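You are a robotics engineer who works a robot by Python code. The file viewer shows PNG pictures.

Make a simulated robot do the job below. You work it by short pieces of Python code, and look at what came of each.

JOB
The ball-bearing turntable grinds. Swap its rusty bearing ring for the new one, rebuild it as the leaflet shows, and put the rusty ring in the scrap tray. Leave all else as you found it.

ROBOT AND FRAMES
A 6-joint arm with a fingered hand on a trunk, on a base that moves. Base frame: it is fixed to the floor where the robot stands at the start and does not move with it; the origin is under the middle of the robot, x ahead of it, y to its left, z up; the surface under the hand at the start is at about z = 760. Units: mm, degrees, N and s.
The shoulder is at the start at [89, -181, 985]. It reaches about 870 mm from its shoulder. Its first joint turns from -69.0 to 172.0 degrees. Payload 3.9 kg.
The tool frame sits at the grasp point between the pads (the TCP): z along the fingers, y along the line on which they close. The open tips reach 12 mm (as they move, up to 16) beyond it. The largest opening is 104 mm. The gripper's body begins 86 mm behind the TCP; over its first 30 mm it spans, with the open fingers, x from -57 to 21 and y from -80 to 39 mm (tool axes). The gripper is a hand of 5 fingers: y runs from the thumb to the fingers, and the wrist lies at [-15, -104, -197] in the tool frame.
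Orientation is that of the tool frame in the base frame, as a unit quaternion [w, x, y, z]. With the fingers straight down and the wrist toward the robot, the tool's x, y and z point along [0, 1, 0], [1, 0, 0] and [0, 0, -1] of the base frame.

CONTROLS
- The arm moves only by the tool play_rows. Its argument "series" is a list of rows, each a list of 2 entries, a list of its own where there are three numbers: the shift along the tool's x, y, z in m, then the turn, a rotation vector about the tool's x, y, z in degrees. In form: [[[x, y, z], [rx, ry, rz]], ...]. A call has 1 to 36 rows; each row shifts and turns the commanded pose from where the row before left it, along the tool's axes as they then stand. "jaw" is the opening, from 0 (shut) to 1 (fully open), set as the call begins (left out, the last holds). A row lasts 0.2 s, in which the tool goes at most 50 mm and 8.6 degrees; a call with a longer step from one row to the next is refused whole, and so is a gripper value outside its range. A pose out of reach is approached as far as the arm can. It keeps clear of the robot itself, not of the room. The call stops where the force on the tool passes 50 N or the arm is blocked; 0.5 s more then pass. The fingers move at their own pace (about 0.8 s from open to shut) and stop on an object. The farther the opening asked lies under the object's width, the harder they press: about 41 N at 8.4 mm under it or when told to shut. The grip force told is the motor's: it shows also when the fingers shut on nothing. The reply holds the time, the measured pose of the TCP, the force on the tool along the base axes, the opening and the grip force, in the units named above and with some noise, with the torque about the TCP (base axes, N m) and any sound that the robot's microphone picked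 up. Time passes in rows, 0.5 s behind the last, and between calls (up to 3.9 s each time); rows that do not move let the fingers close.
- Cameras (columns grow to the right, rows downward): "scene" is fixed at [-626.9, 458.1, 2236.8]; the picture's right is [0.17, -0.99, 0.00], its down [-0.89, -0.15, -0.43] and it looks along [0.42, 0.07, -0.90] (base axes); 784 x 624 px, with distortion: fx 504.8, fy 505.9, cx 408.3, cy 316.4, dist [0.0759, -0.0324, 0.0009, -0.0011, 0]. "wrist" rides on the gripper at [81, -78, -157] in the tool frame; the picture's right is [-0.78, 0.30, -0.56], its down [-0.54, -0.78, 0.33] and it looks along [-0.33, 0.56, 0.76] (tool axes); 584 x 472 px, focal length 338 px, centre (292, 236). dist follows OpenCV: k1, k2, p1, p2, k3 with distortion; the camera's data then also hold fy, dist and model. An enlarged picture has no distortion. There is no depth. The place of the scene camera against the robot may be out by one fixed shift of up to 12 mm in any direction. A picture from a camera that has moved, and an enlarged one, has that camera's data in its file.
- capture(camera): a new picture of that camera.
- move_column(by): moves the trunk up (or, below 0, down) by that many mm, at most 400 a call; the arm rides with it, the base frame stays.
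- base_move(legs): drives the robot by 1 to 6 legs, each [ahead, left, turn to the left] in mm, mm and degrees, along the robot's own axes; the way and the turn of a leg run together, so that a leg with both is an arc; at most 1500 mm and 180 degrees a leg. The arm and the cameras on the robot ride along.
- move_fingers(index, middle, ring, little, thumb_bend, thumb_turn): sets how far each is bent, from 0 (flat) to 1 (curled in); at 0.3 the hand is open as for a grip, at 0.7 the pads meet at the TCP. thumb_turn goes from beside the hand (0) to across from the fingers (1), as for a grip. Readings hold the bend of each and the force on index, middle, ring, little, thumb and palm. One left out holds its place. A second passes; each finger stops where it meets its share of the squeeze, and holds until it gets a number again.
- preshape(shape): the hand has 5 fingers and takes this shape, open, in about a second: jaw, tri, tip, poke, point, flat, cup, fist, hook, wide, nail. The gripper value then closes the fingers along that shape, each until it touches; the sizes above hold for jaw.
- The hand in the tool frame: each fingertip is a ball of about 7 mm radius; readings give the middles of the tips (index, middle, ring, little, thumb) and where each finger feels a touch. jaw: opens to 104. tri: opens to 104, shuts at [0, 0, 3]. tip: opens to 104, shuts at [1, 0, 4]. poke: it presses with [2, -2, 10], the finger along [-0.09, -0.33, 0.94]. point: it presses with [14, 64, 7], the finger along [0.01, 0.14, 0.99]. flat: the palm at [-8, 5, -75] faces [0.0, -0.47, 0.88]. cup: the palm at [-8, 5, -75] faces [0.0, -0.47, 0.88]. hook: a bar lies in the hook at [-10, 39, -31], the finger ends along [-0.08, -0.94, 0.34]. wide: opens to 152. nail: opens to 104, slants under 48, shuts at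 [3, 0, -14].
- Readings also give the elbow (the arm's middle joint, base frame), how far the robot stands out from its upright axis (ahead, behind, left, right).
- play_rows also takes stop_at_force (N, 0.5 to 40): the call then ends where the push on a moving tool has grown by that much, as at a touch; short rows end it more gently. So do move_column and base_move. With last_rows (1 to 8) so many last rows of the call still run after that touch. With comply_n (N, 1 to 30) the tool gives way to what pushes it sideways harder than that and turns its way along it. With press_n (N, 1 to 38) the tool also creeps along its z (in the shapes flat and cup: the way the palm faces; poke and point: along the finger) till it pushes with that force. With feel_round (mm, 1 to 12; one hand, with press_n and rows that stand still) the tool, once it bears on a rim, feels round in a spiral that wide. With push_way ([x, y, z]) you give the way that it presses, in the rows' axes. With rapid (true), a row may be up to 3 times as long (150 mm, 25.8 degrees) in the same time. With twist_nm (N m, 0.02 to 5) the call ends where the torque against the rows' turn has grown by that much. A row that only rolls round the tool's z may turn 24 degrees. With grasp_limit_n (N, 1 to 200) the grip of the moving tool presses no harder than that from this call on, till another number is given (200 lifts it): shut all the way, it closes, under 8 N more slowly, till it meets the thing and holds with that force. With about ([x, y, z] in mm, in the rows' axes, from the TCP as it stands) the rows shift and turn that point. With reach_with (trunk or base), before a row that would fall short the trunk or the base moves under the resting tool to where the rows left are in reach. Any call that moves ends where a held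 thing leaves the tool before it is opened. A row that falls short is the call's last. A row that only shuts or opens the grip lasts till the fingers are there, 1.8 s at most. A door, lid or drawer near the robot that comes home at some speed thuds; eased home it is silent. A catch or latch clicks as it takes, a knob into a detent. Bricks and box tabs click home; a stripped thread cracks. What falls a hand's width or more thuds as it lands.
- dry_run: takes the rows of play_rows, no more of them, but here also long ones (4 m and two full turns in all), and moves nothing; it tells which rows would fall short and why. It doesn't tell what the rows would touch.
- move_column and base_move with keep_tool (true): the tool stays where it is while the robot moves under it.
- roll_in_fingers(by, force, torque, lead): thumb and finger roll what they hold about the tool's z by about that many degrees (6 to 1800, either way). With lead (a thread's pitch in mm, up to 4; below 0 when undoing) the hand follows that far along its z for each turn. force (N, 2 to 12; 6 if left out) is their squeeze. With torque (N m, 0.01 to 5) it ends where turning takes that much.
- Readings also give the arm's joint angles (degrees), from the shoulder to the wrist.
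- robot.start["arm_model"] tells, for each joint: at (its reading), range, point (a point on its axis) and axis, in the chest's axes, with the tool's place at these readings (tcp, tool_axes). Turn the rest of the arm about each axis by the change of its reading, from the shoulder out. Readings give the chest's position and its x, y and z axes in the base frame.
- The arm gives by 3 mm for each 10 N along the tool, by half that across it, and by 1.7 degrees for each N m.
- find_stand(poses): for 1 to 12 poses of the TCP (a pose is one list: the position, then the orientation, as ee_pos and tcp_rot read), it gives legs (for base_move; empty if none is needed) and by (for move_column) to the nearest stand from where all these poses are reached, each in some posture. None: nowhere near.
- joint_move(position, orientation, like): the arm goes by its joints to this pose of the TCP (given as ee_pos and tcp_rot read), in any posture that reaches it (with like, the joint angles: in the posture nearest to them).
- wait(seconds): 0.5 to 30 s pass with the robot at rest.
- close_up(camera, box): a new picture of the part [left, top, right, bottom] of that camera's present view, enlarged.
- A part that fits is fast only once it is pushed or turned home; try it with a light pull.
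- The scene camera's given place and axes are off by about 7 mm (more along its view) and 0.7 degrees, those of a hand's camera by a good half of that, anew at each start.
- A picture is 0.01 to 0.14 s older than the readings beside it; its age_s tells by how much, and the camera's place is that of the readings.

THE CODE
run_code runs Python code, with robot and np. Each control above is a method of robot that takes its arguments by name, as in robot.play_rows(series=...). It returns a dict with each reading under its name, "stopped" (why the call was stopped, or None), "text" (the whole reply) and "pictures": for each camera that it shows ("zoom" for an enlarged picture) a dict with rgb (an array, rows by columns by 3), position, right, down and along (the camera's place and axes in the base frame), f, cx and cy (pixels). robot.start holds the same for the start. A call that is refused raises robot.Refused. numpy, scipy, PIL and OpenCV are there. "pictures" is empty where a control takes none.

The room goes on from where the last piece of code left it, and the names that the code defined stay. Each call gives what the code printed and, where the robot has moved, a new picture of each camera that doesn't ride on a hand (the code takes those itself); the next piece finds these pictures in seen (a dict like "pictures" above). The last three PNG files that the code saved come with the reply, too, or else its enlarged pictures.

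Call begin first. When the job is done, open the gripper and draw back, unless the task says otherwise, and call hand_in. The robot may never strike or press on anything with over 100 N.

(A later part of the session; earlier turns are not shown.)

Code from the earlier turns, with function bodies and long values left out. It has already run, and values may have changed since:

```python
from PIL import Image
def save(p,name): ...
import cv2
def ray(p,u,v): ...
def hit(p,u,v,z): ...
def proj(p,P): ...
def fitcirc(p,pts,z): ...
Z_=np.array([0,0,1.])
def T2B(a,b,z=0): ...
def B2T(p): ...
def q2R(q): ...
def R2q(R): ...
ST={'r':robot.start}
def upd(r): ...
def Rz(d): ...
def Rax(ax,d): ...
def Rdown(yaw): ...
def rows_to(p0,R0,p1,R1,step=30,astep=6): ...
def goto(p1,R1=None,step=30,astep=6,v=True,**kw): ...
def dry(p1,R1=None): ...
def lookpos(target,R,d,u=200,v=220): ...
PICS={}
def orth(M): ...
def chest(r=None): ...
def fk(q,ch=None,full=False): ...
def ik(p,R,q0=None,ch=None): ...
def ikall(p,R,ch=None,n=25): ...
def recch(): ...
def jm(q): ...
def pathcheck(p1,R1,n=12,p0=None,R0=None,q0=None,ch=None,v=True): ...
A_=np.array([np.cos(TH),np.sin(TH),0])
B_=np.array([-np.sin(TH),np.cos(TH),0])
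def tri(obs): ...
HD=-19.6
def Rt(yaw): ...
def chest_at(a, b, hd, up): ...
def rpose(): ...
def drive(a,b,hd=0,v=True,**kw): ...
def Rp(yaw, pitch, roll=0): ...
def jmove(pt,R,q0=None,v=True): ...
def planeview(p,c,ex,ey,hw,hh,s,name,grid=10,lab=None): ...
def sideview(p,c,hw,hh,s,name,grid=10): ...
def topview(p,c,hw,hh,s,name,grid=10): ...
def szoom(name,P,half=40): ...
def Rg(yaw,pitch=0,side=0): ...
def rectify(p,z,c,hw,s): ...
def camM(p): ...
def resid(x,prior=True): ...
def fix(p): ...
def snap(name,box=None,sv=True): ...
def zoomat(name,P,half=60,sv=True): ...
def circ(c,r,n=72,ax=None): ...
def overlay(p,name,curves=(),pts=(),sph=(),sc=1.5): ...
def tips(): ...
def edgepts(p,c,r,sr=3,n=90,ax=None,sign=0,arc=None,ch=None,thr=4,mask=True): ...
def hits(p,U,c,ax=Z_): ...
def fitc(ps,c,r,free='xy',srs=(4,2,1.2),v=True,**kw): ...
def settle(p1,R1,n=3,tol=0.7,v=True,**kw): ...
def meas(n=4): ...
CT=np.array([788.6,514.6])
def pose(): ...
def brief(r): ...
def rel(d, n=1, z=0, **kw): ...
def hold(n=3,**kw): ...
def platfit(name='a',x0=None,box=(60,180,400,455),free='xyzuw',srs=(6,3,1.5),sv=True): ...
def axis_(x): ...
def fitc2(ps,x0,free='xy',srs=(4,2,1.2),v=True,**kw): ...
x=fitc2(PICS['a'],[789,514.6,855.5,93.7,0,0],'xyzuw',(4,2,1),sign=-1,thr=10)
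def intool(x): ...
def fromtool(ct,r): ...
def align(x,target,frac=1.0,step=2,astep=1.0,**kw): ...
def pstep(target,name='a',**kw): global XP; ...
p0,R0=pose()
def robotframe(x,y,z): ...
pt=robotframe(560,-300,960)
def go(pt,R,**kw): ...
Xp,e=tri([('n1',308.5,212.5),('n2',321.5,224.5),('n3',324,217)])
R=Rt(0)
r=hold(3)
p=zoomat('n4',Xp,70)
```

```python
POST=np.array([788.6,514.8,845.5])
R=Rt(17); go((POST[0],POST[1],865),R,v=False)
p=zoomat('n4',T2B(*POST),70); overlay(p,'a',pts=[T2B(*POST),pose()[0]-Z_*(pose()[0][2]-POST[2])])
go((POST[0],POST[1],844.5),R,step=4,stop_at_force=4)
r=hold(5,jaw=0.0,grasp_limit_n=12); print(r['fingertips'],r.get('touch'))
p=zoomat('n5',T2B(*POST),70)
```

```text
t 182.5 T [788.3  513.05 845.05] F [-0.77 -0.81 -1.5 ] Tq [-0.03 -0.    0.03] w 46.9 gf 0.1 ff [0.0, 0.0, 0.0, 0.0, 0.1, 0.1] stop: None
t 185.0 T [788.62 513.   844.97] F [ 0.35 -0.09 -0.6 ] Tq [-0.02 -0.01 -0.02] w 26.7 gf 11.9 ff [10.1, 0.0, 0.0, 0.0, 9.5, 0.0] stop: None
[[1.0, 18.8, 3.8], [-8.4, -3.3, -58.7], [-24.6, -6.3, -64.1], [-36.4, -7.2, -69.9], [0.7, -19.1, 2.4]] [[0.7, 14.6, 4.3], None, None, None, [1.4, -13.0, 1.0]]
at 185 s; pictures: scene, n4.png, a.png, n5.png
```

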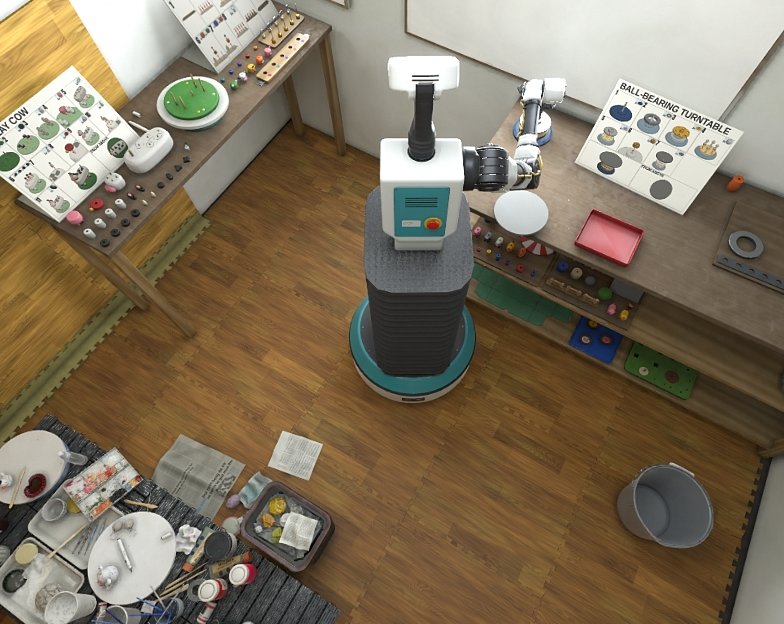

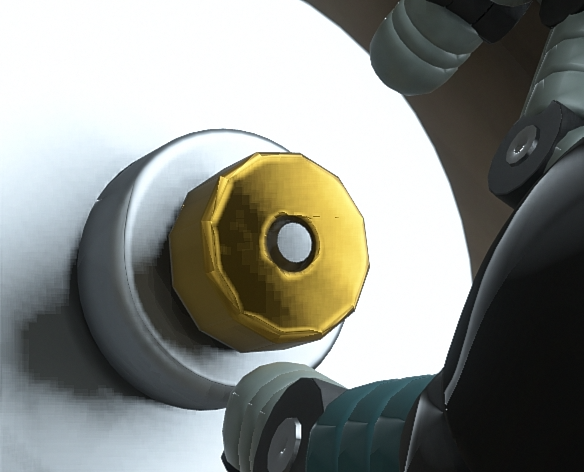

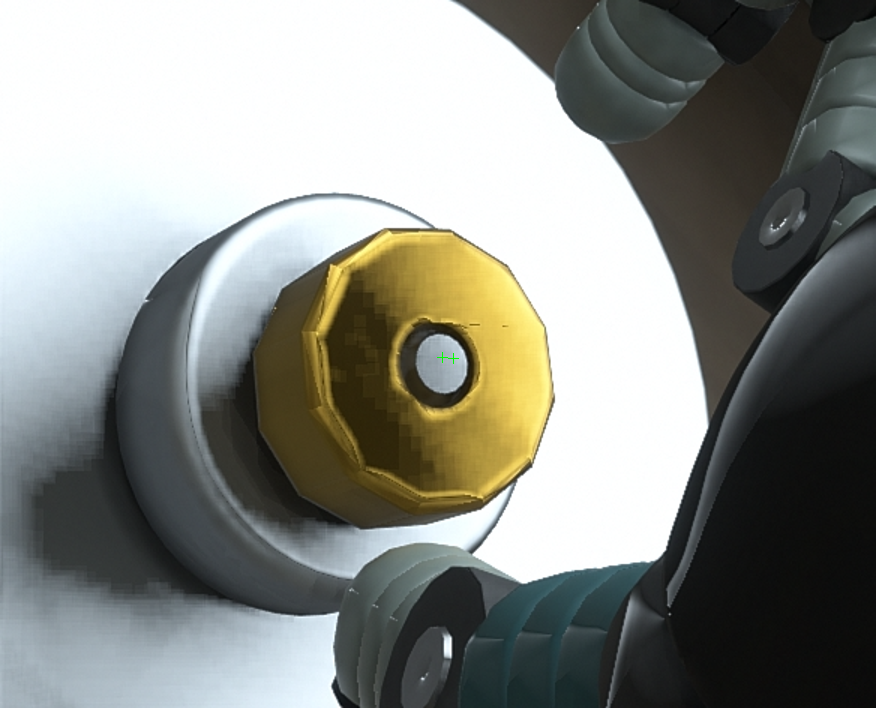

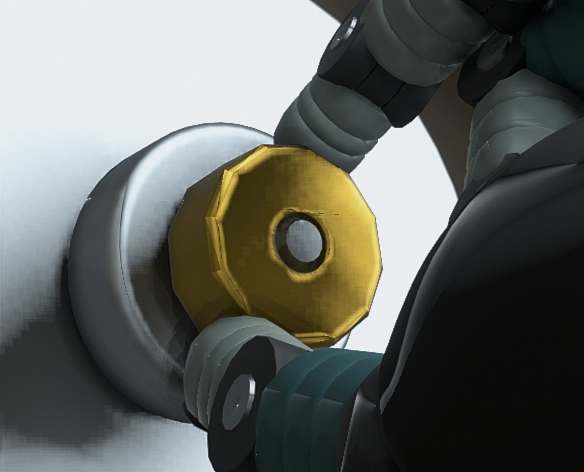

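```python
r=rel((0,0,5),10,0,stop_at_force=4); r=hold(3); print(r['mean force'],r['fingertips'],r.get('touch'))
p=zoomat('n6',T2B(*POST),70)
```

```text
t 186.8 T [788.4  513.57 844.84] F [ 0.81 -2.26 -1.3 ] Tq [ 0.02  0.02 -0.02] w 25.2 gf 12.0 ff [10.0, 0.0, 0.0, 0.0, 10.4, 0.1] stop: stopped in row 6: the force on the tool changed by as much as was asked; the commanded pose now lies on the row's line, as far along as the tool got
t 187.5 T [788.61 513.8  845.07] F [-1.18 -4.14 -0.1 ] Tq [-0.01 -0.01 -0.01] w 25.2 gf 11.5 ff [9.4, 0.0, 0.0, 0.0, 10.6, 0.0] stop: None
[-1.24, -2.99, -0.19] [[1.0, 18.8, 3.8], [-9.1, -1.9, -58.9], [-24.3, -3.4, -66.7], [-36.3, -5.5, -70.5], [1.0, -19.6, 3.4]] [[0.9, 14.6, 3.3], None, None, None, [1.1, -14.2, 2.7]]
at 188 s; pictures: scene, n6.png
```

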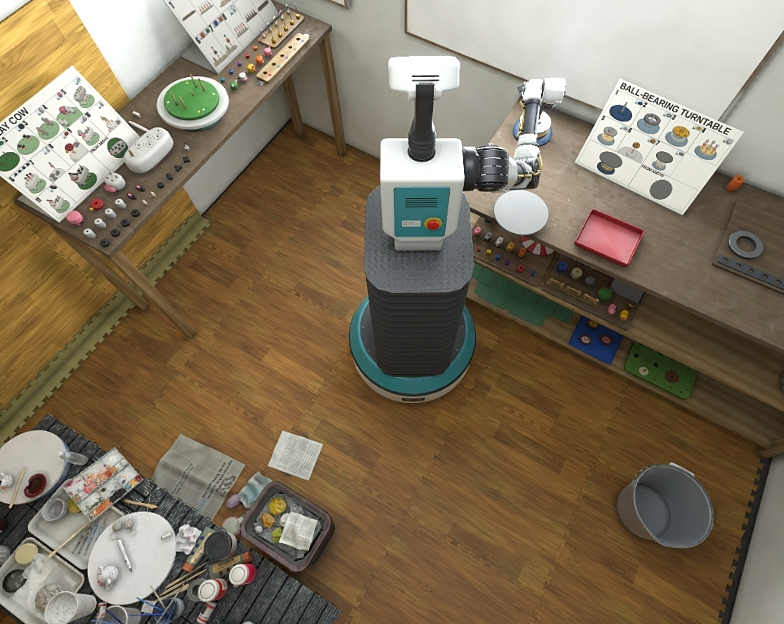

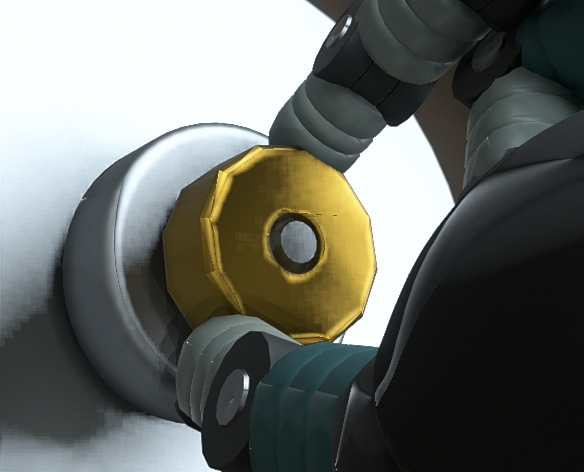

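```python
r=rel((0,-0.6,0),1,2)
pb=snap('before',sv=False)
r=upd(robot.roll_in_fingers(by=-180,force=8,lead=-1.25)); print(r['text'])
p=zoomat('n6',T2B(*POST),70); brief(r); szoom('b',T2B(*CT,800),35);
```

```text
t 188.2 T [788.61 513.8  845.07] F [-0.12 -3.54  0.  ] Tq [0.   0.02 0.  ] w 25.2 gf 12.1 ff [9.4, 0.1, 0.1, 0.1, 10.6, 0.0] stop: None
time: 231.3
ee_pos: [909.3, 224.4, 855.4]
tcp_rot: [-0.025, 0.513, 0.858, 0.011]
ft_force: [-0.7, -0.5, 0.4]
ft_torque: [0.0, -0.06, -0.05]
grip_width: 17.5
gripper_force: 6.1
shape: tip
bend: [0.61, 0.99, 1.0, 1.0, 0.66, 1.0]
finger forces: [3.2, 0.0, 0.1, 0.1, 3.4, 0.0]
fingertips: [[0.7, 19.1, 2.8], [-8.7, -2.5, -56.8], [-25.2, -5.2, -63.1], [-36.3, -5.9, -68.2], [2.1, -8.6, 1.9]]
touch: [[-4.0, 18.9, 10.2], -, -, -, [-1.8, -8.9, 11.1]]
joint angles: [41.8, 34.4, 0.0, 65.3, 48.7, -77.1, -30.3]
elbow: [527.7, 247.6, 1010.6]
trunk travel left (down, up): [-313.0, 145.0]
robot x, y, heading: [246.3, 572.0, 10.2]
stands out: [636.0, 322.0, 284.0, 565.0]
chest position: [235.2, 562.8, 1208.8]
chest axes: [[0.9816, 0.1818, -0.0579], [-0.1819, 0.9833, 0.0035], [0.0576, 0.0071, 0.9983]]
fingers rolled: -133.0
strokes: 5
stopped: the arm has no room for the strokes
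t 231.3 T [779.08 515.31 856.17] F [-0.49 -0.71  0.4 ] Tq [ 0.02 -0.06 -0.05] w 17.5 gf 6.1 ff [3.2, 0.0, 0.1, 0.1, 3.4, 0.0] stop: the arm has no room for the strokes
at 231 s; pictures: scene, n6.png, b.png
```

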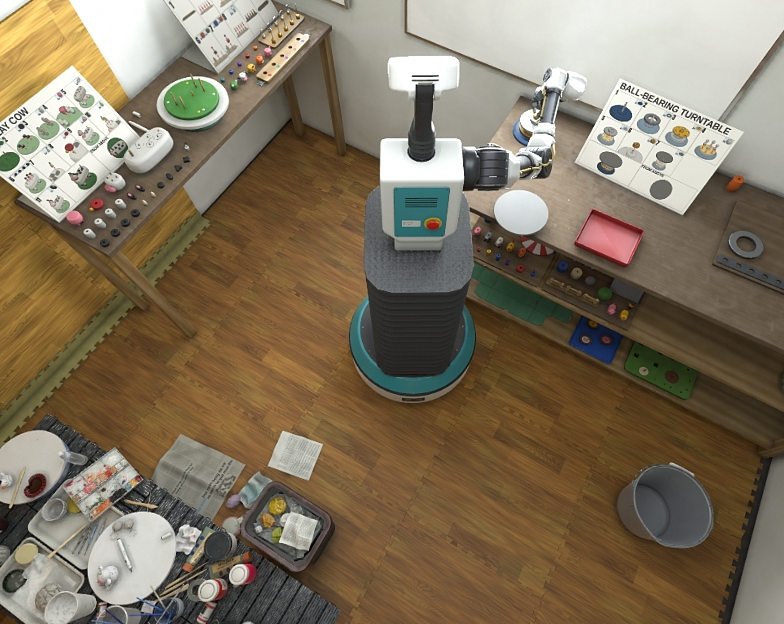

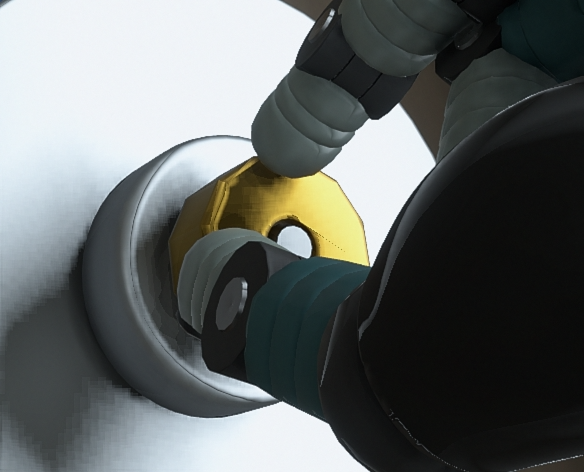

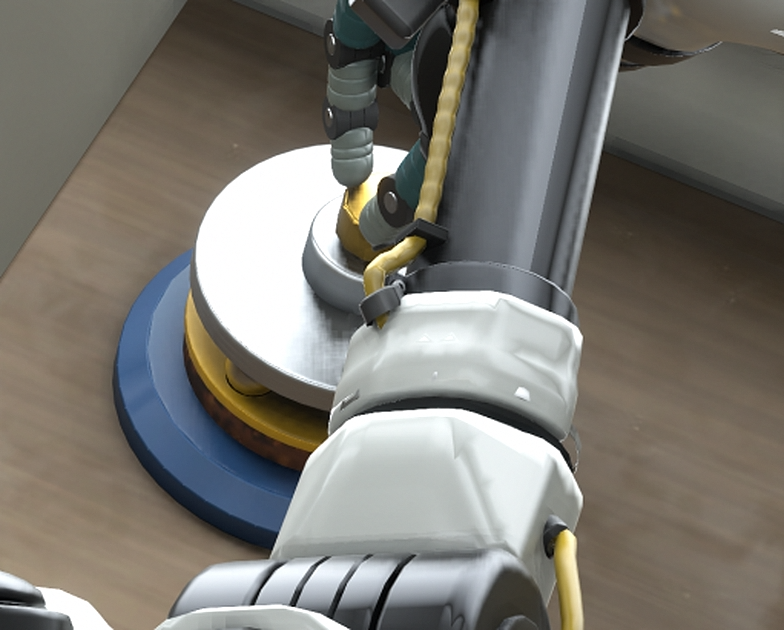

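```python
r=rel((0,0,6),2,1); r=hold(4,jaw=0.45)
go((760,470,900),Rt(0)); p=zoomat('n1b',T2B(*CT,835),70)
topview(p,T2B(*POST)-Z_*1,30,30,12,'a',5)
p=zoomat('n2b',T2B(*CT,800),120)
```

```text
t 232.6 T [780.46 515.77 861.66] F [-0.79  0.14  0.  ] Tq [-0.03  0.03  0.01] w 10.7 gf 12.1 ff [0.0, 0.0, 0.0, 0.1, 0.0, 0.0] stop: stopped in row 3: the held thing left the tool; the commanded pose is now the measured one
t 234.5 T [780.44 515.76 861.55] F [ 0.58 -0.43  0.1 ] Tq [ 0.02 -0.02 -0.03] w 46.1 gf 0.0 ff [0.0, 0.0, 0.0, 0.0, 0.0, 0.0] stop: None
t 236.5 T [758.3  470.21 900.55] F [-1.23 -0.12 -0.2 ] Tq [ 0.04 -0.03  0.05] w 46.1 gf 0.0 ff [0.0, 0.0, 0.0, 0.1, 0.0, 0.1] stop: None
at 237 s; pictures: scene, n1b.png, a.png, n2b.png
```

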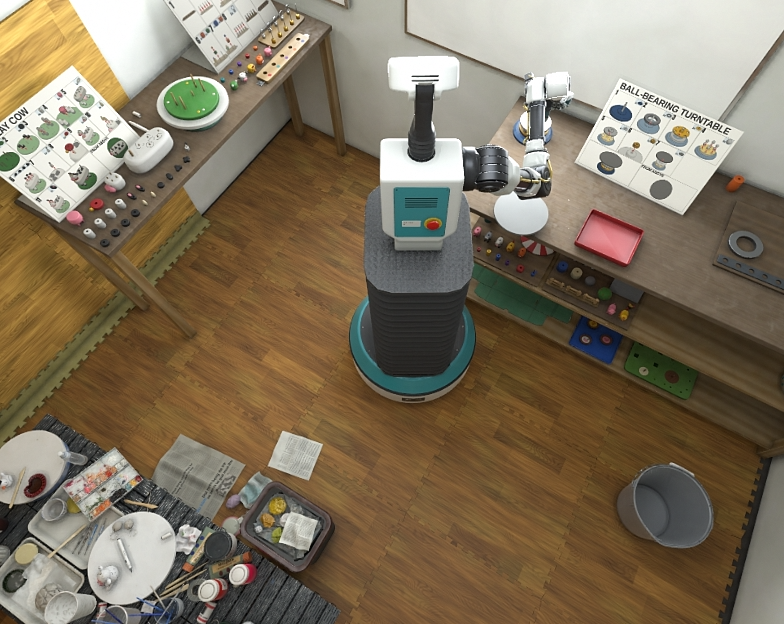

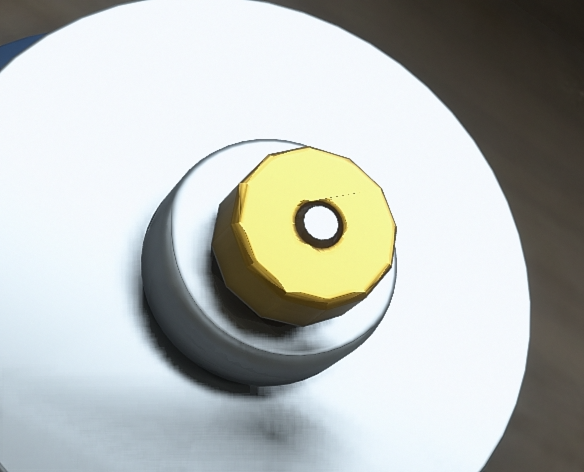

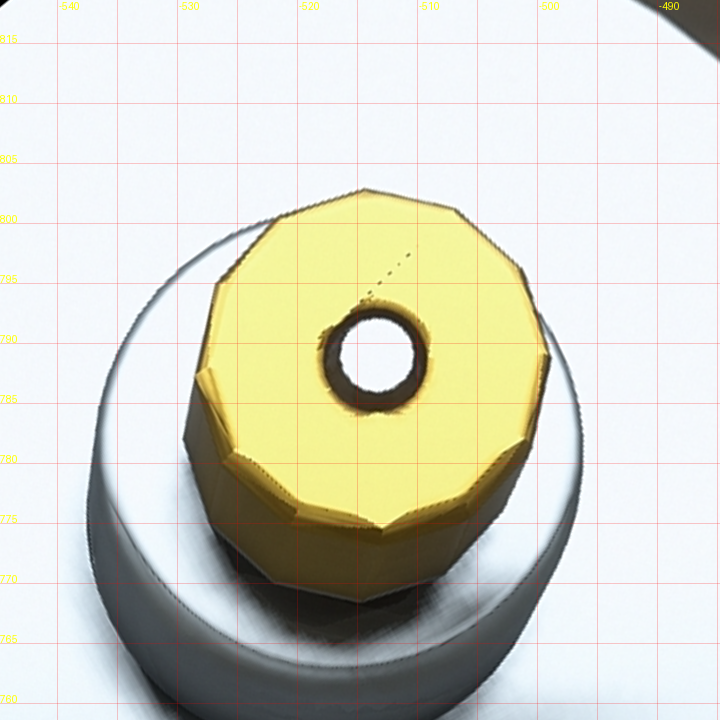

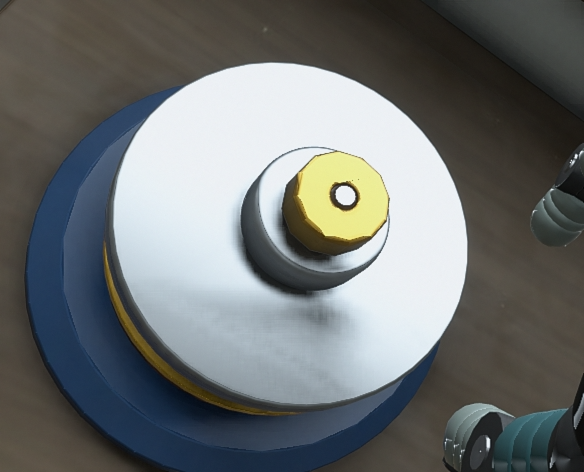

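```python
go((660,400,930),Rp(-25,15))
p=snap('a')
```

```text
t 238.5 T [660.88 398.9  927.88] F [ 0.59  0.42 -0.4 ] Tq [-0.02 -0.02  0.  ] w 46.1 gf 0.0 ff [0.1, 0.1, 0.0, 0.0, 0.0, 0.0] stop: None
at 239 s; pictures: scene, a.png
```

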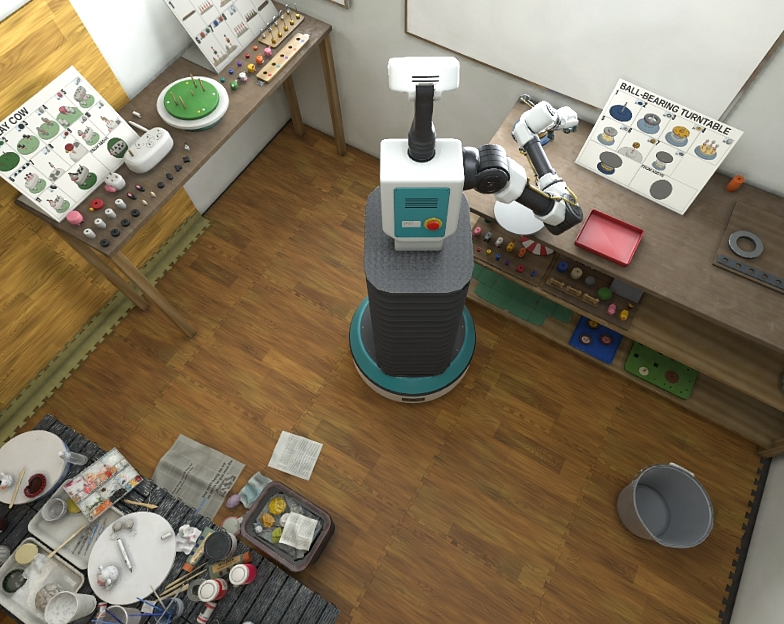

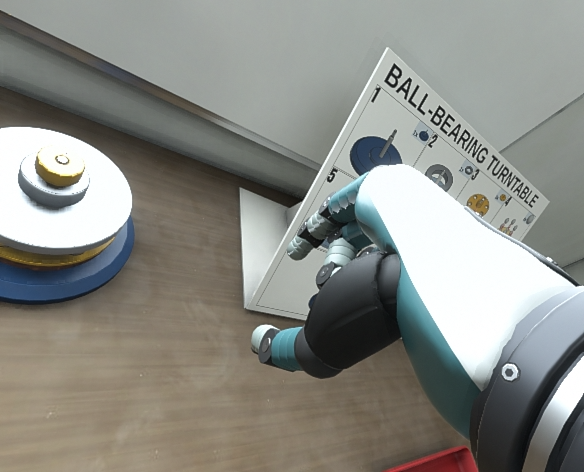

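```python
go((650,300,930),Rp(-50,8))
p=snap('a')
```

```text
Traceback (most recent call last):
  File "code53", line 2, in <module>
    go((650,300,930),Rp(-50,8))
    ~~^^^^^^^^^^^^^^^^^^^^^^^^^
  File "code46", line 4, in go
    if w>1 or m<2: raise RuntimeError('path %s %s %s'%(w,m,q))
                   ^^^^^^^^^^^^^^^^^^^^^^^^^^^^^^^^^^^^^^^^^^^
RuntimeError: path 7.579017231000348 20.572868227144752 [-12.51  76.44   0.   113.66  27.78 -94.43 105.54]
at 239 s; pictures: none, as the robot has not moved
```

```python
go((650,400,920),Rp(-55,12))
p=snap('a')
```

```text
t 240.6 T [651.13 401.91 921.59] F [-0.24 -0.83  0.5 ] Tq [-0.01 -0.03  0.  ] w 46.1 gf 0.0 ff [0.1, 0.0, 0.1, 0.0, 0.0, 0.0] stop: None
at 241 s; pictures: scene, a.png
```

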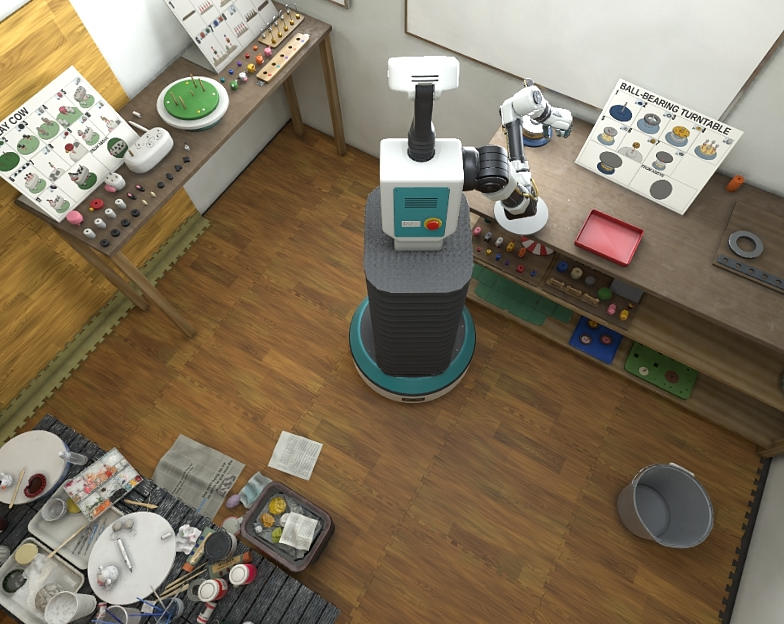

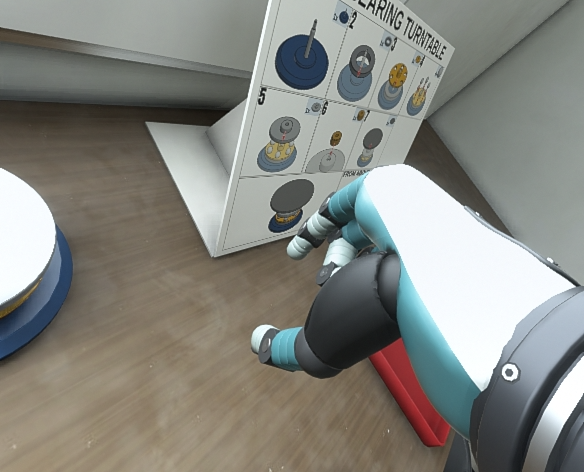

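```python
snap('a',[270,10,385,103]); snap('b',[255,95,370,188]);
r=robot.close_up(camera='scene',box=[612,135,662,175]); save(r['pictures']['zoom'],'c.png')
```

```text
at 241 s; pictures: a.png, b.png, c.png
```

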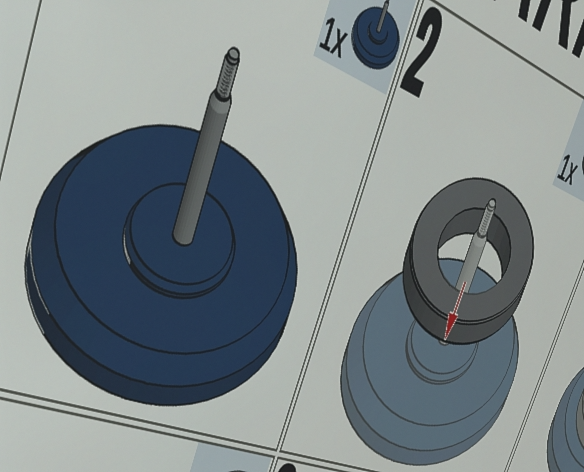

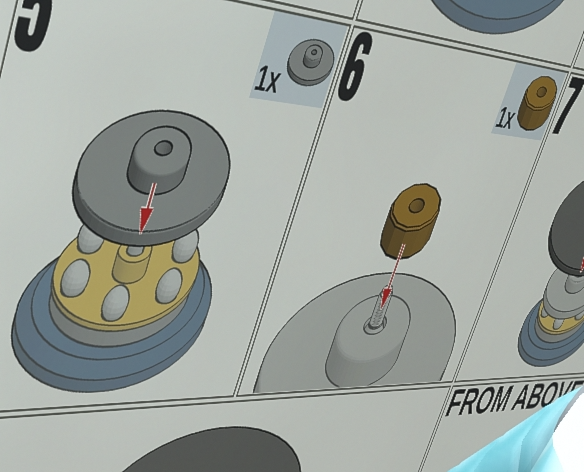

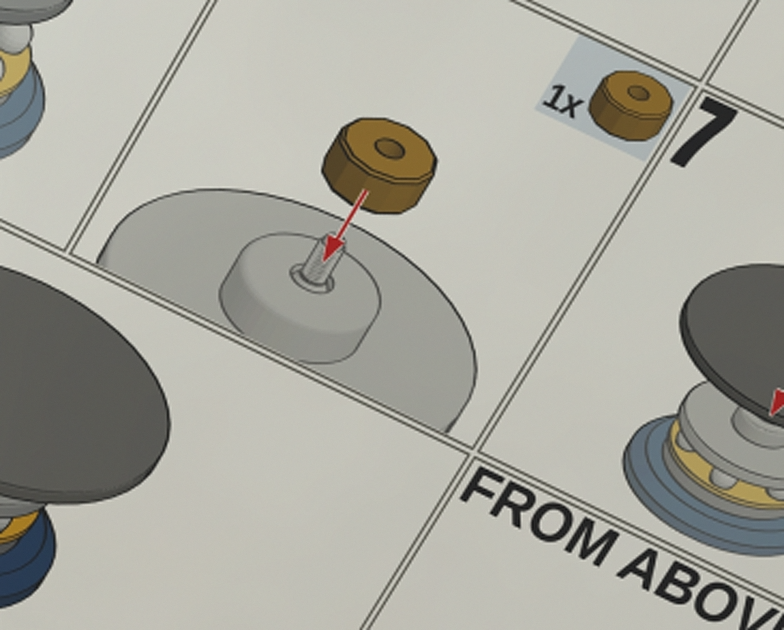

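```python
q=None
for yaw in range(-90,121,30):
    q,e=ik(T2B(POST[0],POST[1],844),Rt(yaw),[40,18,0,76,-16,-80,50] if q is None else q); print(yaw,q.round(),round(e,1))
go((760,500,900),Rt(-43),v=False); go((POST[0],POST[1],862),Rt(-43))
def whitedot(p,P,rad=5):
    """centre of the post tip: circular edge fit"""
    x=fitc2(p,[*B2T(P),3.0,0,0],'xy',(1.8,1.0,.6),v=False,thr=3,n=40); return x[:3]
p=zoomat('n4',T2B(*POST),55); overlay(p,'a',pts=[T2B(*POST),pose()[0]-Z_*(pose()[0][2]-POST[2])])
```

```text
-90 [ 72.  12.   0.   5. -31. -85. 114.] 13.6
-60 [ 73.  12.   0.   2. -34. -73.  90.] 22.0
-30 [ 74.  15.   0.   2. -25. -60.  57.] 51.4
0 [ 76.  21.   0.   2.   2. -52.  10.] 61.2
30 [ 78.  27.   0.   2.  31. -56. -39.] 44.5
60 [ 78.  30.   0.   2.  44. -67. -73.] 12.1
90 [ 69.  31.   0.  20.  49. -85. -90.] 18.7
120 [  71.   29.    0.   19.   42.  -95. -115.] 50.5
t 243.2 T [787.76 514.78 864.38] F [-0.57 -0.2  -0.3 ] Tq [-0.02 -0.03 -0.02] w 46.1 gf 0.0 ff [0.0, 0.1, 0.1, 0.0, 0.0, 0.1] stop: None
at 243 s; pictures: scene, n4.png, a.png
```

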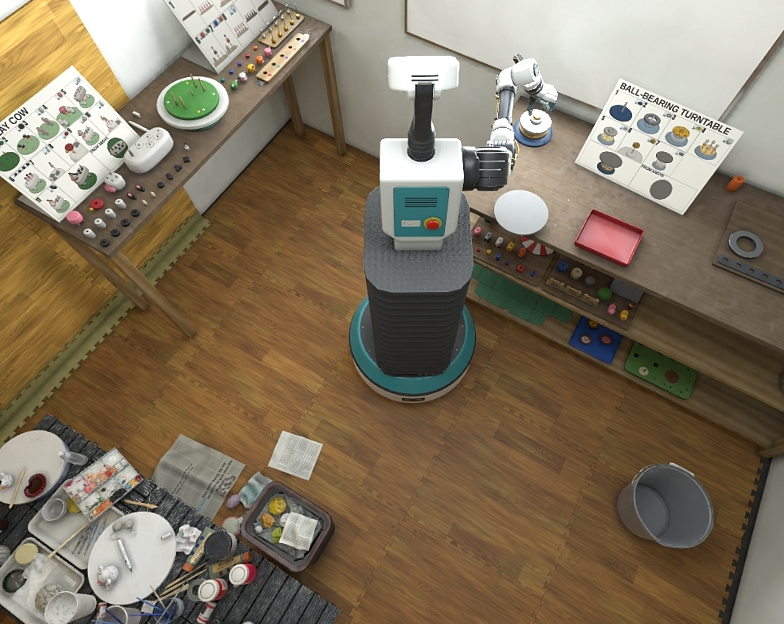

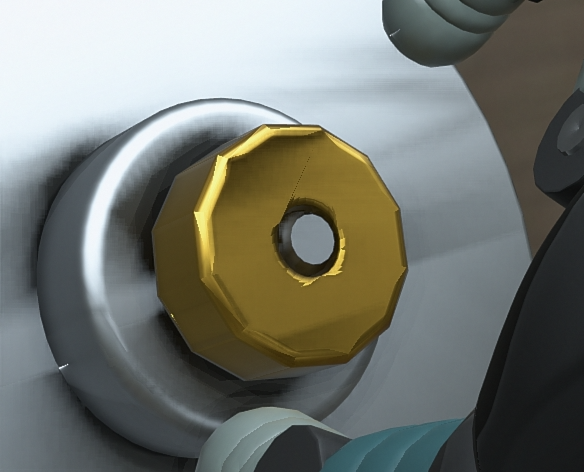

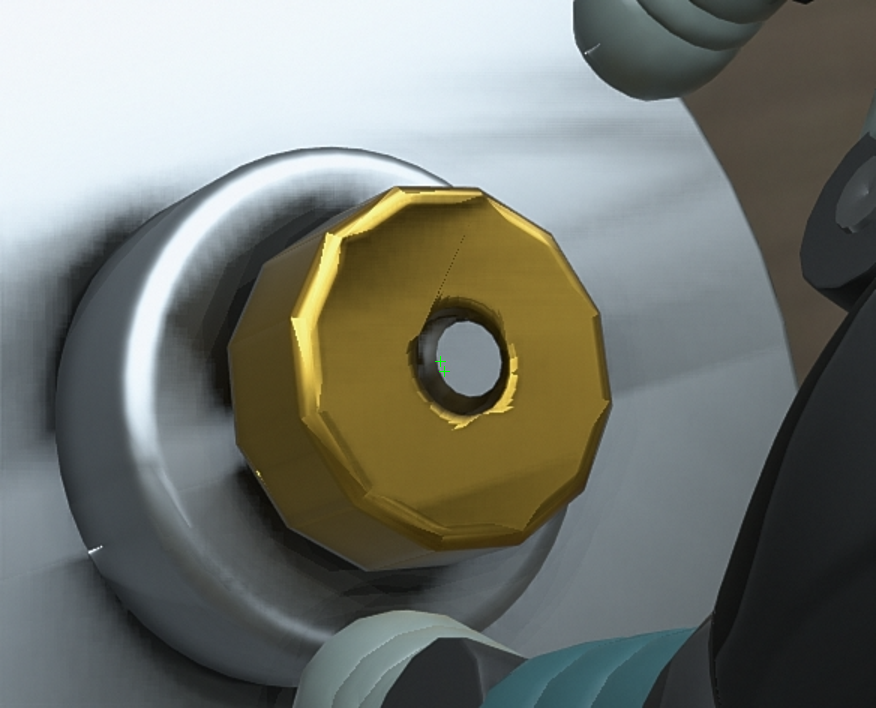

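```python
for k in range(3):
    r=upd(robot.wait(seconds=0.7)); p=zoomat('n4',T2B(*POST),55,False); print(B2T(pose()[0]),B2T(r['ee_pos']),whitedot(p,T2B(*POST)+T2B(1,-1,0)),p['age_s'])
for d in ((0,0,10),(0,0,-10),(5,0,0),(-5,0,0),(0,0,10),(0,0,-10)):
    r=rel(d,2,4); p=zoomat('n4',T2B(*POST),55,False); print('    ',B2T(r['ee_pos']),whitedot(p,T2B(*POST)+T2B(.5,-.5,0)))
overlay(p,'a',pts=[T2B(*POST),pose()[0]-Z_*(pose()[0][2]-POST[2])])
```

```text
[788.15 515.31 864.19] [789.55 516.91 863.5 ] [788.19 512.25 845.5 ] 0.038
[788.12 515.3  864.1 ] [789.55 516.91 863.4 ] [789.43 513.47 845.5 ] 0.038
[788.16 515.2  864.2 ] [789.58 516.81 863.4 ] [789.47 513.33 845.5 ] 0.039
t 246.6 T [788.72 516.94 872.29] F [ 0.91  0.11 -0.5 ] Tq [ 0.02 -0.02  0.03] w 46.1 gf 0.1 ff [0.1, 0.0, 0.0, 0.0, 0.0, 0.1] stop: None
     [789.85 516.38 872.6 ] [788.65 514.49 845.5 ]
t 247.9 T [789.58 514.09 861.3 ] F [-0.15 -0.48  0.  ] Tq [-0.04 -0.    0.04] w 46.1 gf 0.1 ff [0.1, 0.0, 0.0, 0.0, 0.1, 0.0] stop: None
     [789.48 515.61 862.6 ] [788.88 512.59 845.5 ]
t 249.2 T [795.17 514.68 862.56] F [1.   0.78 0.2 ] Tq [-0.01 -0.03 -0.01] w 46.1 gf 0.0 ff [0.0, 0.0, 0.0, 0.0, 0.0, 0.0] stop: None
     [794.31 514.88 862.2 ] [789.35 512.31 845.5 ]
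t 250.5 T [789.07 514.38 862.19] F [-0.03  0.09 -0.2 ] Tq [-0.03 -0.01 -0.02] w 46.1 gf 0.1 ff [0.0, 0.0, 0.0, 0.0, 0.0, 0.0] stop: None
     [788.98 515.54 862.4 ] [788.47 512.46 845.5 ]
t 251.8 T [789.12 514.49 871.68] F [-0.07  0.5  -0.5 ] Tq [0.01 0.03 0.01] w 46.1 gf 0.2 ff [0.0, 0.0, 0.0, 0.0, 0.0, 0.1] stop: None
     [789.42 515.8  872.3 ] [788.42 512.76 845.5 ]
t 253.1 T [789.64 515.33 862.05] F [ 0.07 -0.19  0.5 ] Tq [-0.02  0.   -0.02] w 46.1 gf 0.0 ff [0.1, 0.1, 0.0, 0.1, 0.1, 0.0] stop: None
     [790.3  515.69 862.4 ] [788.72 513.32 845.5 ]
at 253 s; pictures: scene, a.png
```

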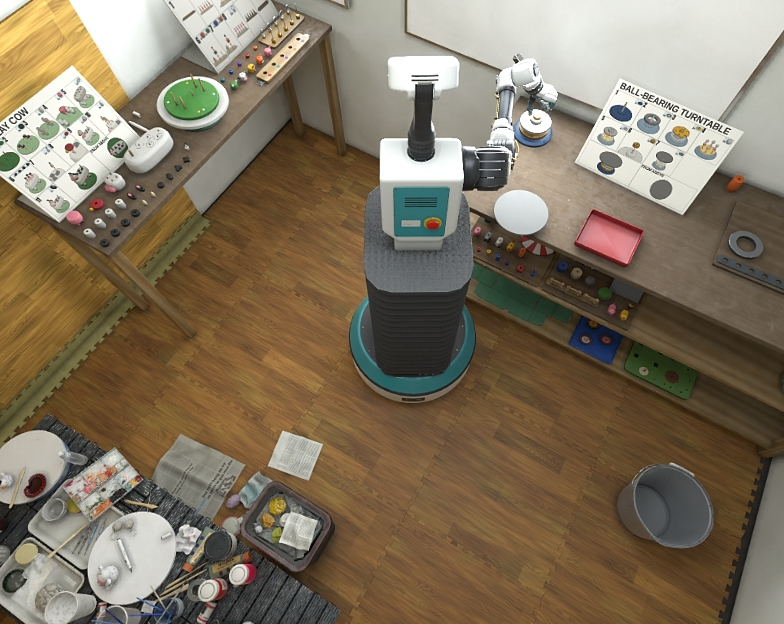

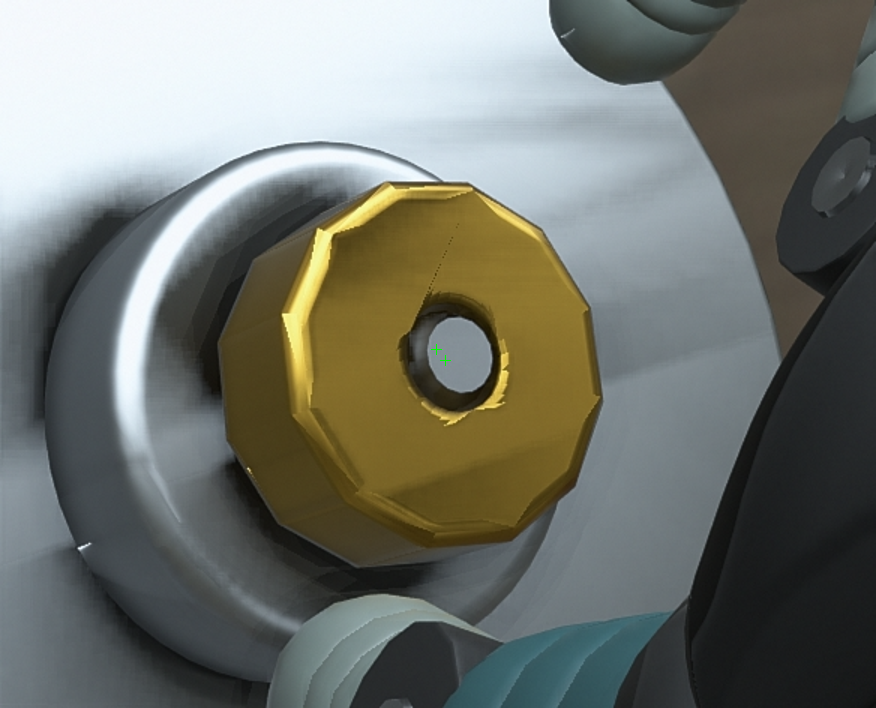

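```python
POST=np.array([788.8,513.8,846.])
r=rel((-0.6,-1.5,-18.5),6,2,stop_at_force=5)
r=hold(5,jaw=0.0,grasp_limit_n=200); print(r['fingertips'],r.get('touch'),r.get('mean force'))
zoomat('a',T2B(*POST),55)
for k in range(5):
    r=upd(robot.play_rows(series=[[[0,0,0],[0,0,-2]]]*3,twist_nm=0.5)); brief(r); print('   yaw',np.degrees(np.arctan2(*B2T(pose()[1][:,1])[1::-1])))
    if r['stopped'] or abs(r['ft_torque'][2])>0.6: break
zoomat('b',T2B(*POST),55);
```

```text
t 254.9 T [787.96 514.83 844.33] F [ 0.01 -0.32  0.4 ] Tq [ 0.   -0.01  0.01] w 46.1 gf 0.1 ff [0.0, 0.0, 0.0, 0.0, 0.1, 0.0] stop: None
t 257.4 T [786.62 517.87 842.66] F [-3.76  2.8   0.3 ] Tq [-0.01 -0.   -0.01] w 24.4 gf 40.6 ff [29.7, 0.0, 0.0, 0.0, 35.1, 0.1] stop: None
[[0.3, 22.4, 2.1], [-9.4, -3.2, -57.5], [-25.0, -6.5, -64.9], [-35.6, -7.0, -70.3], [0.2, -14.9, 1.6]] [[-0.6, 18.1, 2.4], None, None, None, [0.0, -10.1, 1.5]] [-0.79, 1.52, 0.11]
t 258.3 T [786.87 516.31 842.94] F [-3.71  3.56  0.5 ] Tq [ 0.01  0.01 -0.04] w 24.4 gf 40.8 ff [29.1, 0.0, 0.0, 0.0, 35.2, 0.0] stop: None
   yaw -36.743997451395266
t 259.3 T [786.2  514.22 842.65] F [-6.1   1.33  0.6 ] Tq [-0.01  0.01 -0.21] w 24.8 gf 41.1 ff [30.3, 0.0, 0.0, 0.0, 36.2, 0.0] stop: None
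   yaw -31.210087954908236
t 260.3 T [786.24 513.58 842.09] F [-5.76  1.56 -0.4 ] Tq [-0.03 -0.02 -0.31] w 25.1 gf 40.8 ff [31.0, 0.1, 0.0, 0.0, 35.6, 0.1] stop: None
   yaw -25.33601240174371
t 261.3 T [787.49 514.26 843.97] F [-5.01  3.63 -0.8 ] Tq [-0.05 -0.08 -0.23] w 25.2 gf 40.8 ff [31.1, 0.1, 0.0, 0.0, 36.1, 0.0] stop: None
   yaw -19.312650132820824
t 262.3 T [788.13 516.7  842.34] F [-0.08  5.28  0.7 ] Tq [ 0.17 -0.18  0.04] w 20.4 gf 41.0 ff [46.1, 0.1, 0.1, 0.0, 32.7, 0.0] stop: None
   yaw -12.897872031072804
at 262 s; pictures: scene, a.png, b.png
```

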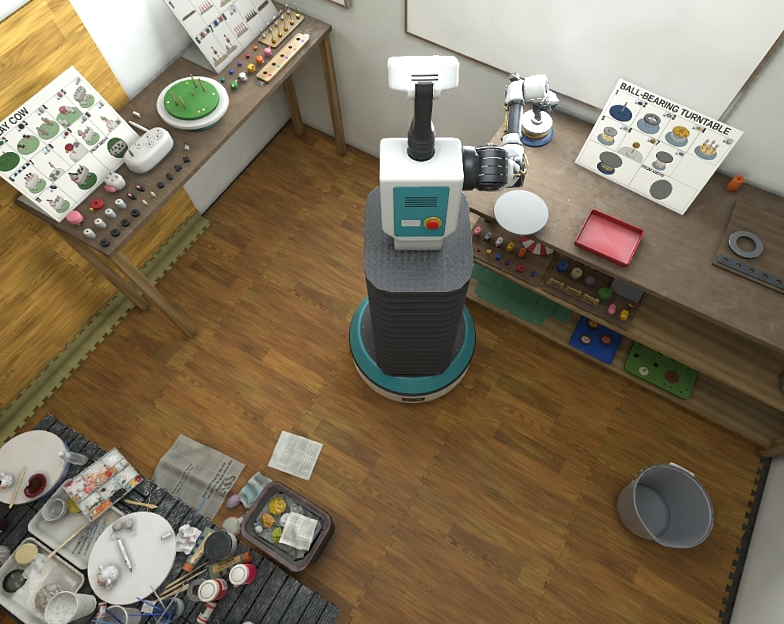

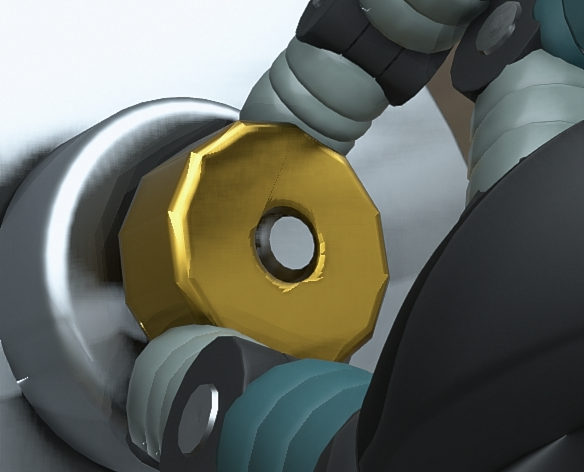

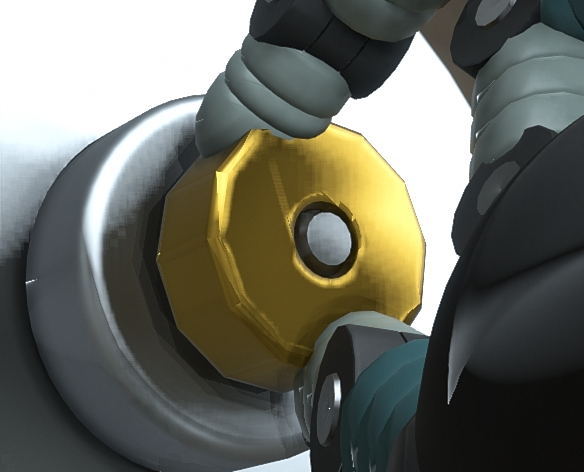

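```python
print(ST['r']['fingertips'],ST['r'].get('touch'))
r=hold(5,jaw=0.45); r=rel((0,0,25),3,1)
go((760,470,900),Rt(0)); hold(2); p=zoomat('n1b',T2B(*CT,835),70)
topview(p,T2B(*POST)-Z_*1.5,30,30,12,'a',5);
```

```text
[[4.0, 13.1, 1.6], [-10.1, -1.5, -59.0], [-25.4, -3.9, -65.9], [-37.4, -6.1, -69.9], [-16.0, -7.8, -1.7]] [[3.5, 15.1, 4.7], None, None, None, [-16.1, -7.2, -0.9]]
t 264.8 T [788.03 516.71 842.22] F [ 0.36 -0.4   0.7 ] Tq [ 0.   -0.01  0.02] w 47.2 gf 0.1 ff [0.0, 0.1, 0.0, 0.0, 0.0, 0.1] stop: None
t 266.0 T [788.7  514.84 868.74] F [ 0.07 -0.19  0.5 ] Tq [-0.03 -0.   -0.01] w 47.1 gf 0.0 ff [0.1, 0.0, 0.0, 0.1, 0.1, 0.0] stop: None
t 267.0 T [757.93 469.86 899.41] F [ 1.24 -0.51  0.  ] Tq [-0.02 -0.01 -0.01] w 47.1 gf 0.1 ff [0.1, 0.0, 0.0, 0.1, 0.0, 0.0] stop: None
t 267.4 T [759.6  469.98 898.59] F [ 0.83 -0.55 -0.9 ] Tq [0.01 0.   0.  ] w 47.1 gf 0.1 ff [0.0, 0.1, 0.1, 0.0, 0.0, 0.0] stop: None
at 267 s; pictures: scene, n1b.png, a.png
```

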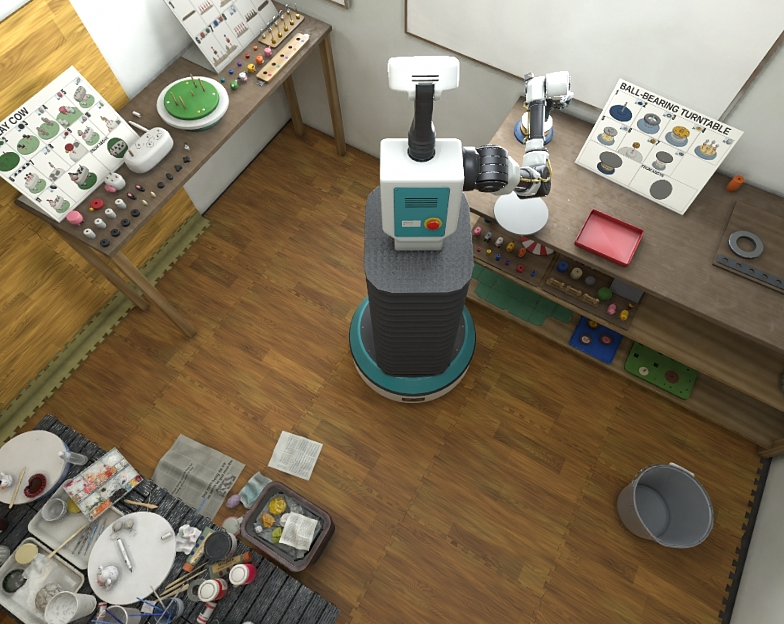

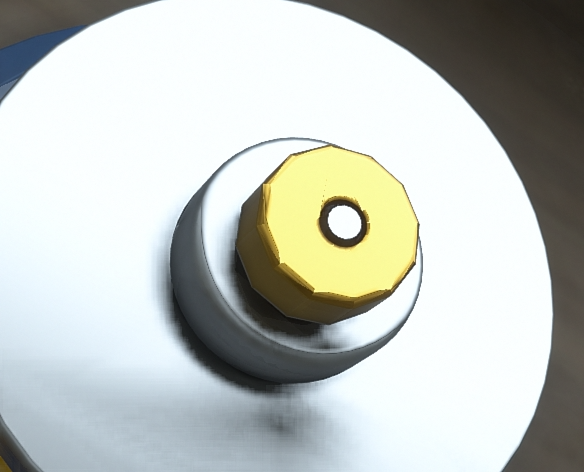

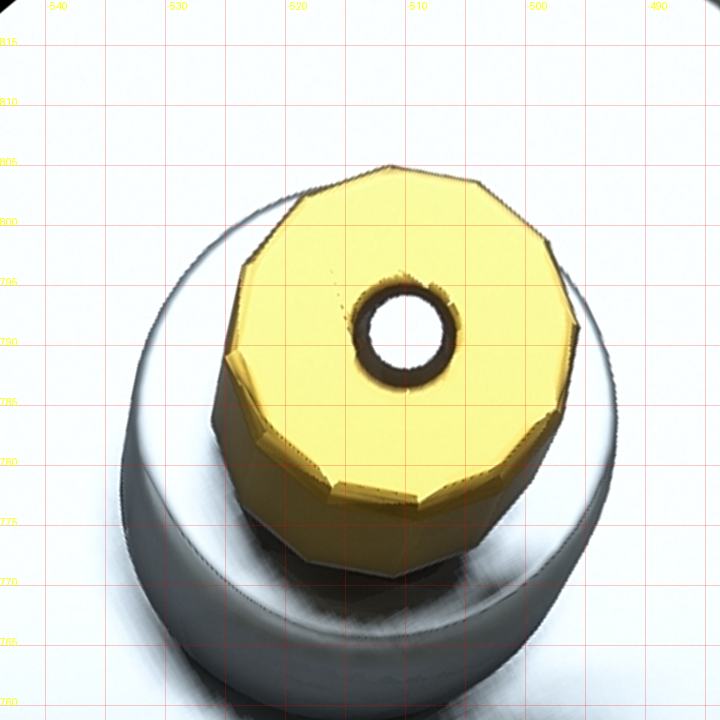

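```python
go((600,440,860),Rp(5,20)); hold(2)
p=zoomat('s2',T2B(*CT,800),85)
x=fitc2(p,[790,511,760,74.8,0,0],'xy',(5,2,1),arc=(-70,70),sign=1,ch=(1,0,0))
def unroll(p,c,r,z0,z1,s=5):
    th=np.radians(np.arange(90,270,180/(np.pi*r*s))); zs=np.arange(z1,z0,-1/s); TH_,ZZ=np.meshgrid(th,zs)
    P=T2B(c[0],c[1])+r*(np.cos(TH_)[...,None]*A_+np.sin(TH_)[...,None]*B_)+ZZ[...,None]*Z_
    uv=proj(p,P.reshape(-1,3)).reshape(*TH_.shape,2).astype(np.float32)
    return cv2.remap(np.asarray(p['rgb']).astype('uint8'),uv[...,0]-.5,uv[...,1]-.5,cv2.INTER_CUBIC)
U=np.vstack([unroll(PICS['tt'],(788.6,513.5),53.7,760,815),unroll(p,x[:2],53.7,760,815)])
Image.fromarray((255*(U/255.)**0.55).astype('uint8')).save('a.png')
```

```text
Traceback (most recent call last):
  File "code60", line 2, in <module>
    go((600,440,860),Rp(5,20)); hold(2)
    ~~^^^^^^^^^^^^^^^^^^^^^^^^
  File "code46", line 4, in go
    if w>1 or m<2: raise RuntimeError('path %s %s %s'%(w,m,q))
                   ^^^^^^^^^^^^^^^^^^^^^^^^^^^^^^^^^^^^^^^^^^^
RuntimeError: path 4.359134856289487 22.09343620366556 [-39.34  71.87   0.   121.91 -16.32 -51.85  99.73]
at 267 s; pictures: none, as the robot has not moved
```

```python
go((650,520,840),Rp(-25,15)); hold(2)
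p=zoomat('s2',T2B(*CT,800),95)
x=fitc2(p,[790,511,760,74.8,0,0],'xy',(5,2,1),arc=(-70,70),sign=1,ch=(1,0,0))
def unroll(p,c,r,z0,z1,s=5):
    th=np.radians(np.arange(90,270,180/(np.pi*r*s))); zs=np.arange(z1,z0,-1/s); TH_,ZZ=np.meshgrid(th,zs)
    P=T2B(c[0],c[1])+r*(np.cos(TH_)[...,None]*A_+np.sin(TH_)[...,None]*B_)+ZZ[...,None]*Z_
    uv=proj(p,P.reshape(-1,3)).reshape(*TH_.shape,2).astype(np.float32)
    return cv2.remap(np.asarray(p['rgb']).astype('uint8'),uv[...,0]-.5,uv[...,1]-.5,cv2.INTER_CUBIC)
U=np.vstack([unroll(PICS['tt'],(788.6,513.5),53.7,760,815),unroll(p,x[:2],53.7,760,815)])
Image.fromarray((255*(U/255.)**0.55).astype('uint8')).save('a.png')
```

```text
t 269.0 T [649.71 518.61 841.74] F [-0.05 -0.76  0.5 ] Tq [ 0.   -0.01 -0.01] w 47.1 gf 0.0 ff [0.0, 0.0, 0.0, 0.0, 0.0, 0.1] stop: None
t 269.5 T [649.52 519.17 842.04] F [-0.03  0.09  0.1 ] Tq [ 0.02 -0.    0.  ] w 47.1 gf 0.1 ff [0.1, 0.0, 0.0, 0.1, 0.0, 0.1] stop: None
fit [790.32 509.42 760.    74.8    0.     0.  ] n [26] inl 26 med px 0.13
at 270 s; pictures: scene, s2.png, a.png
```

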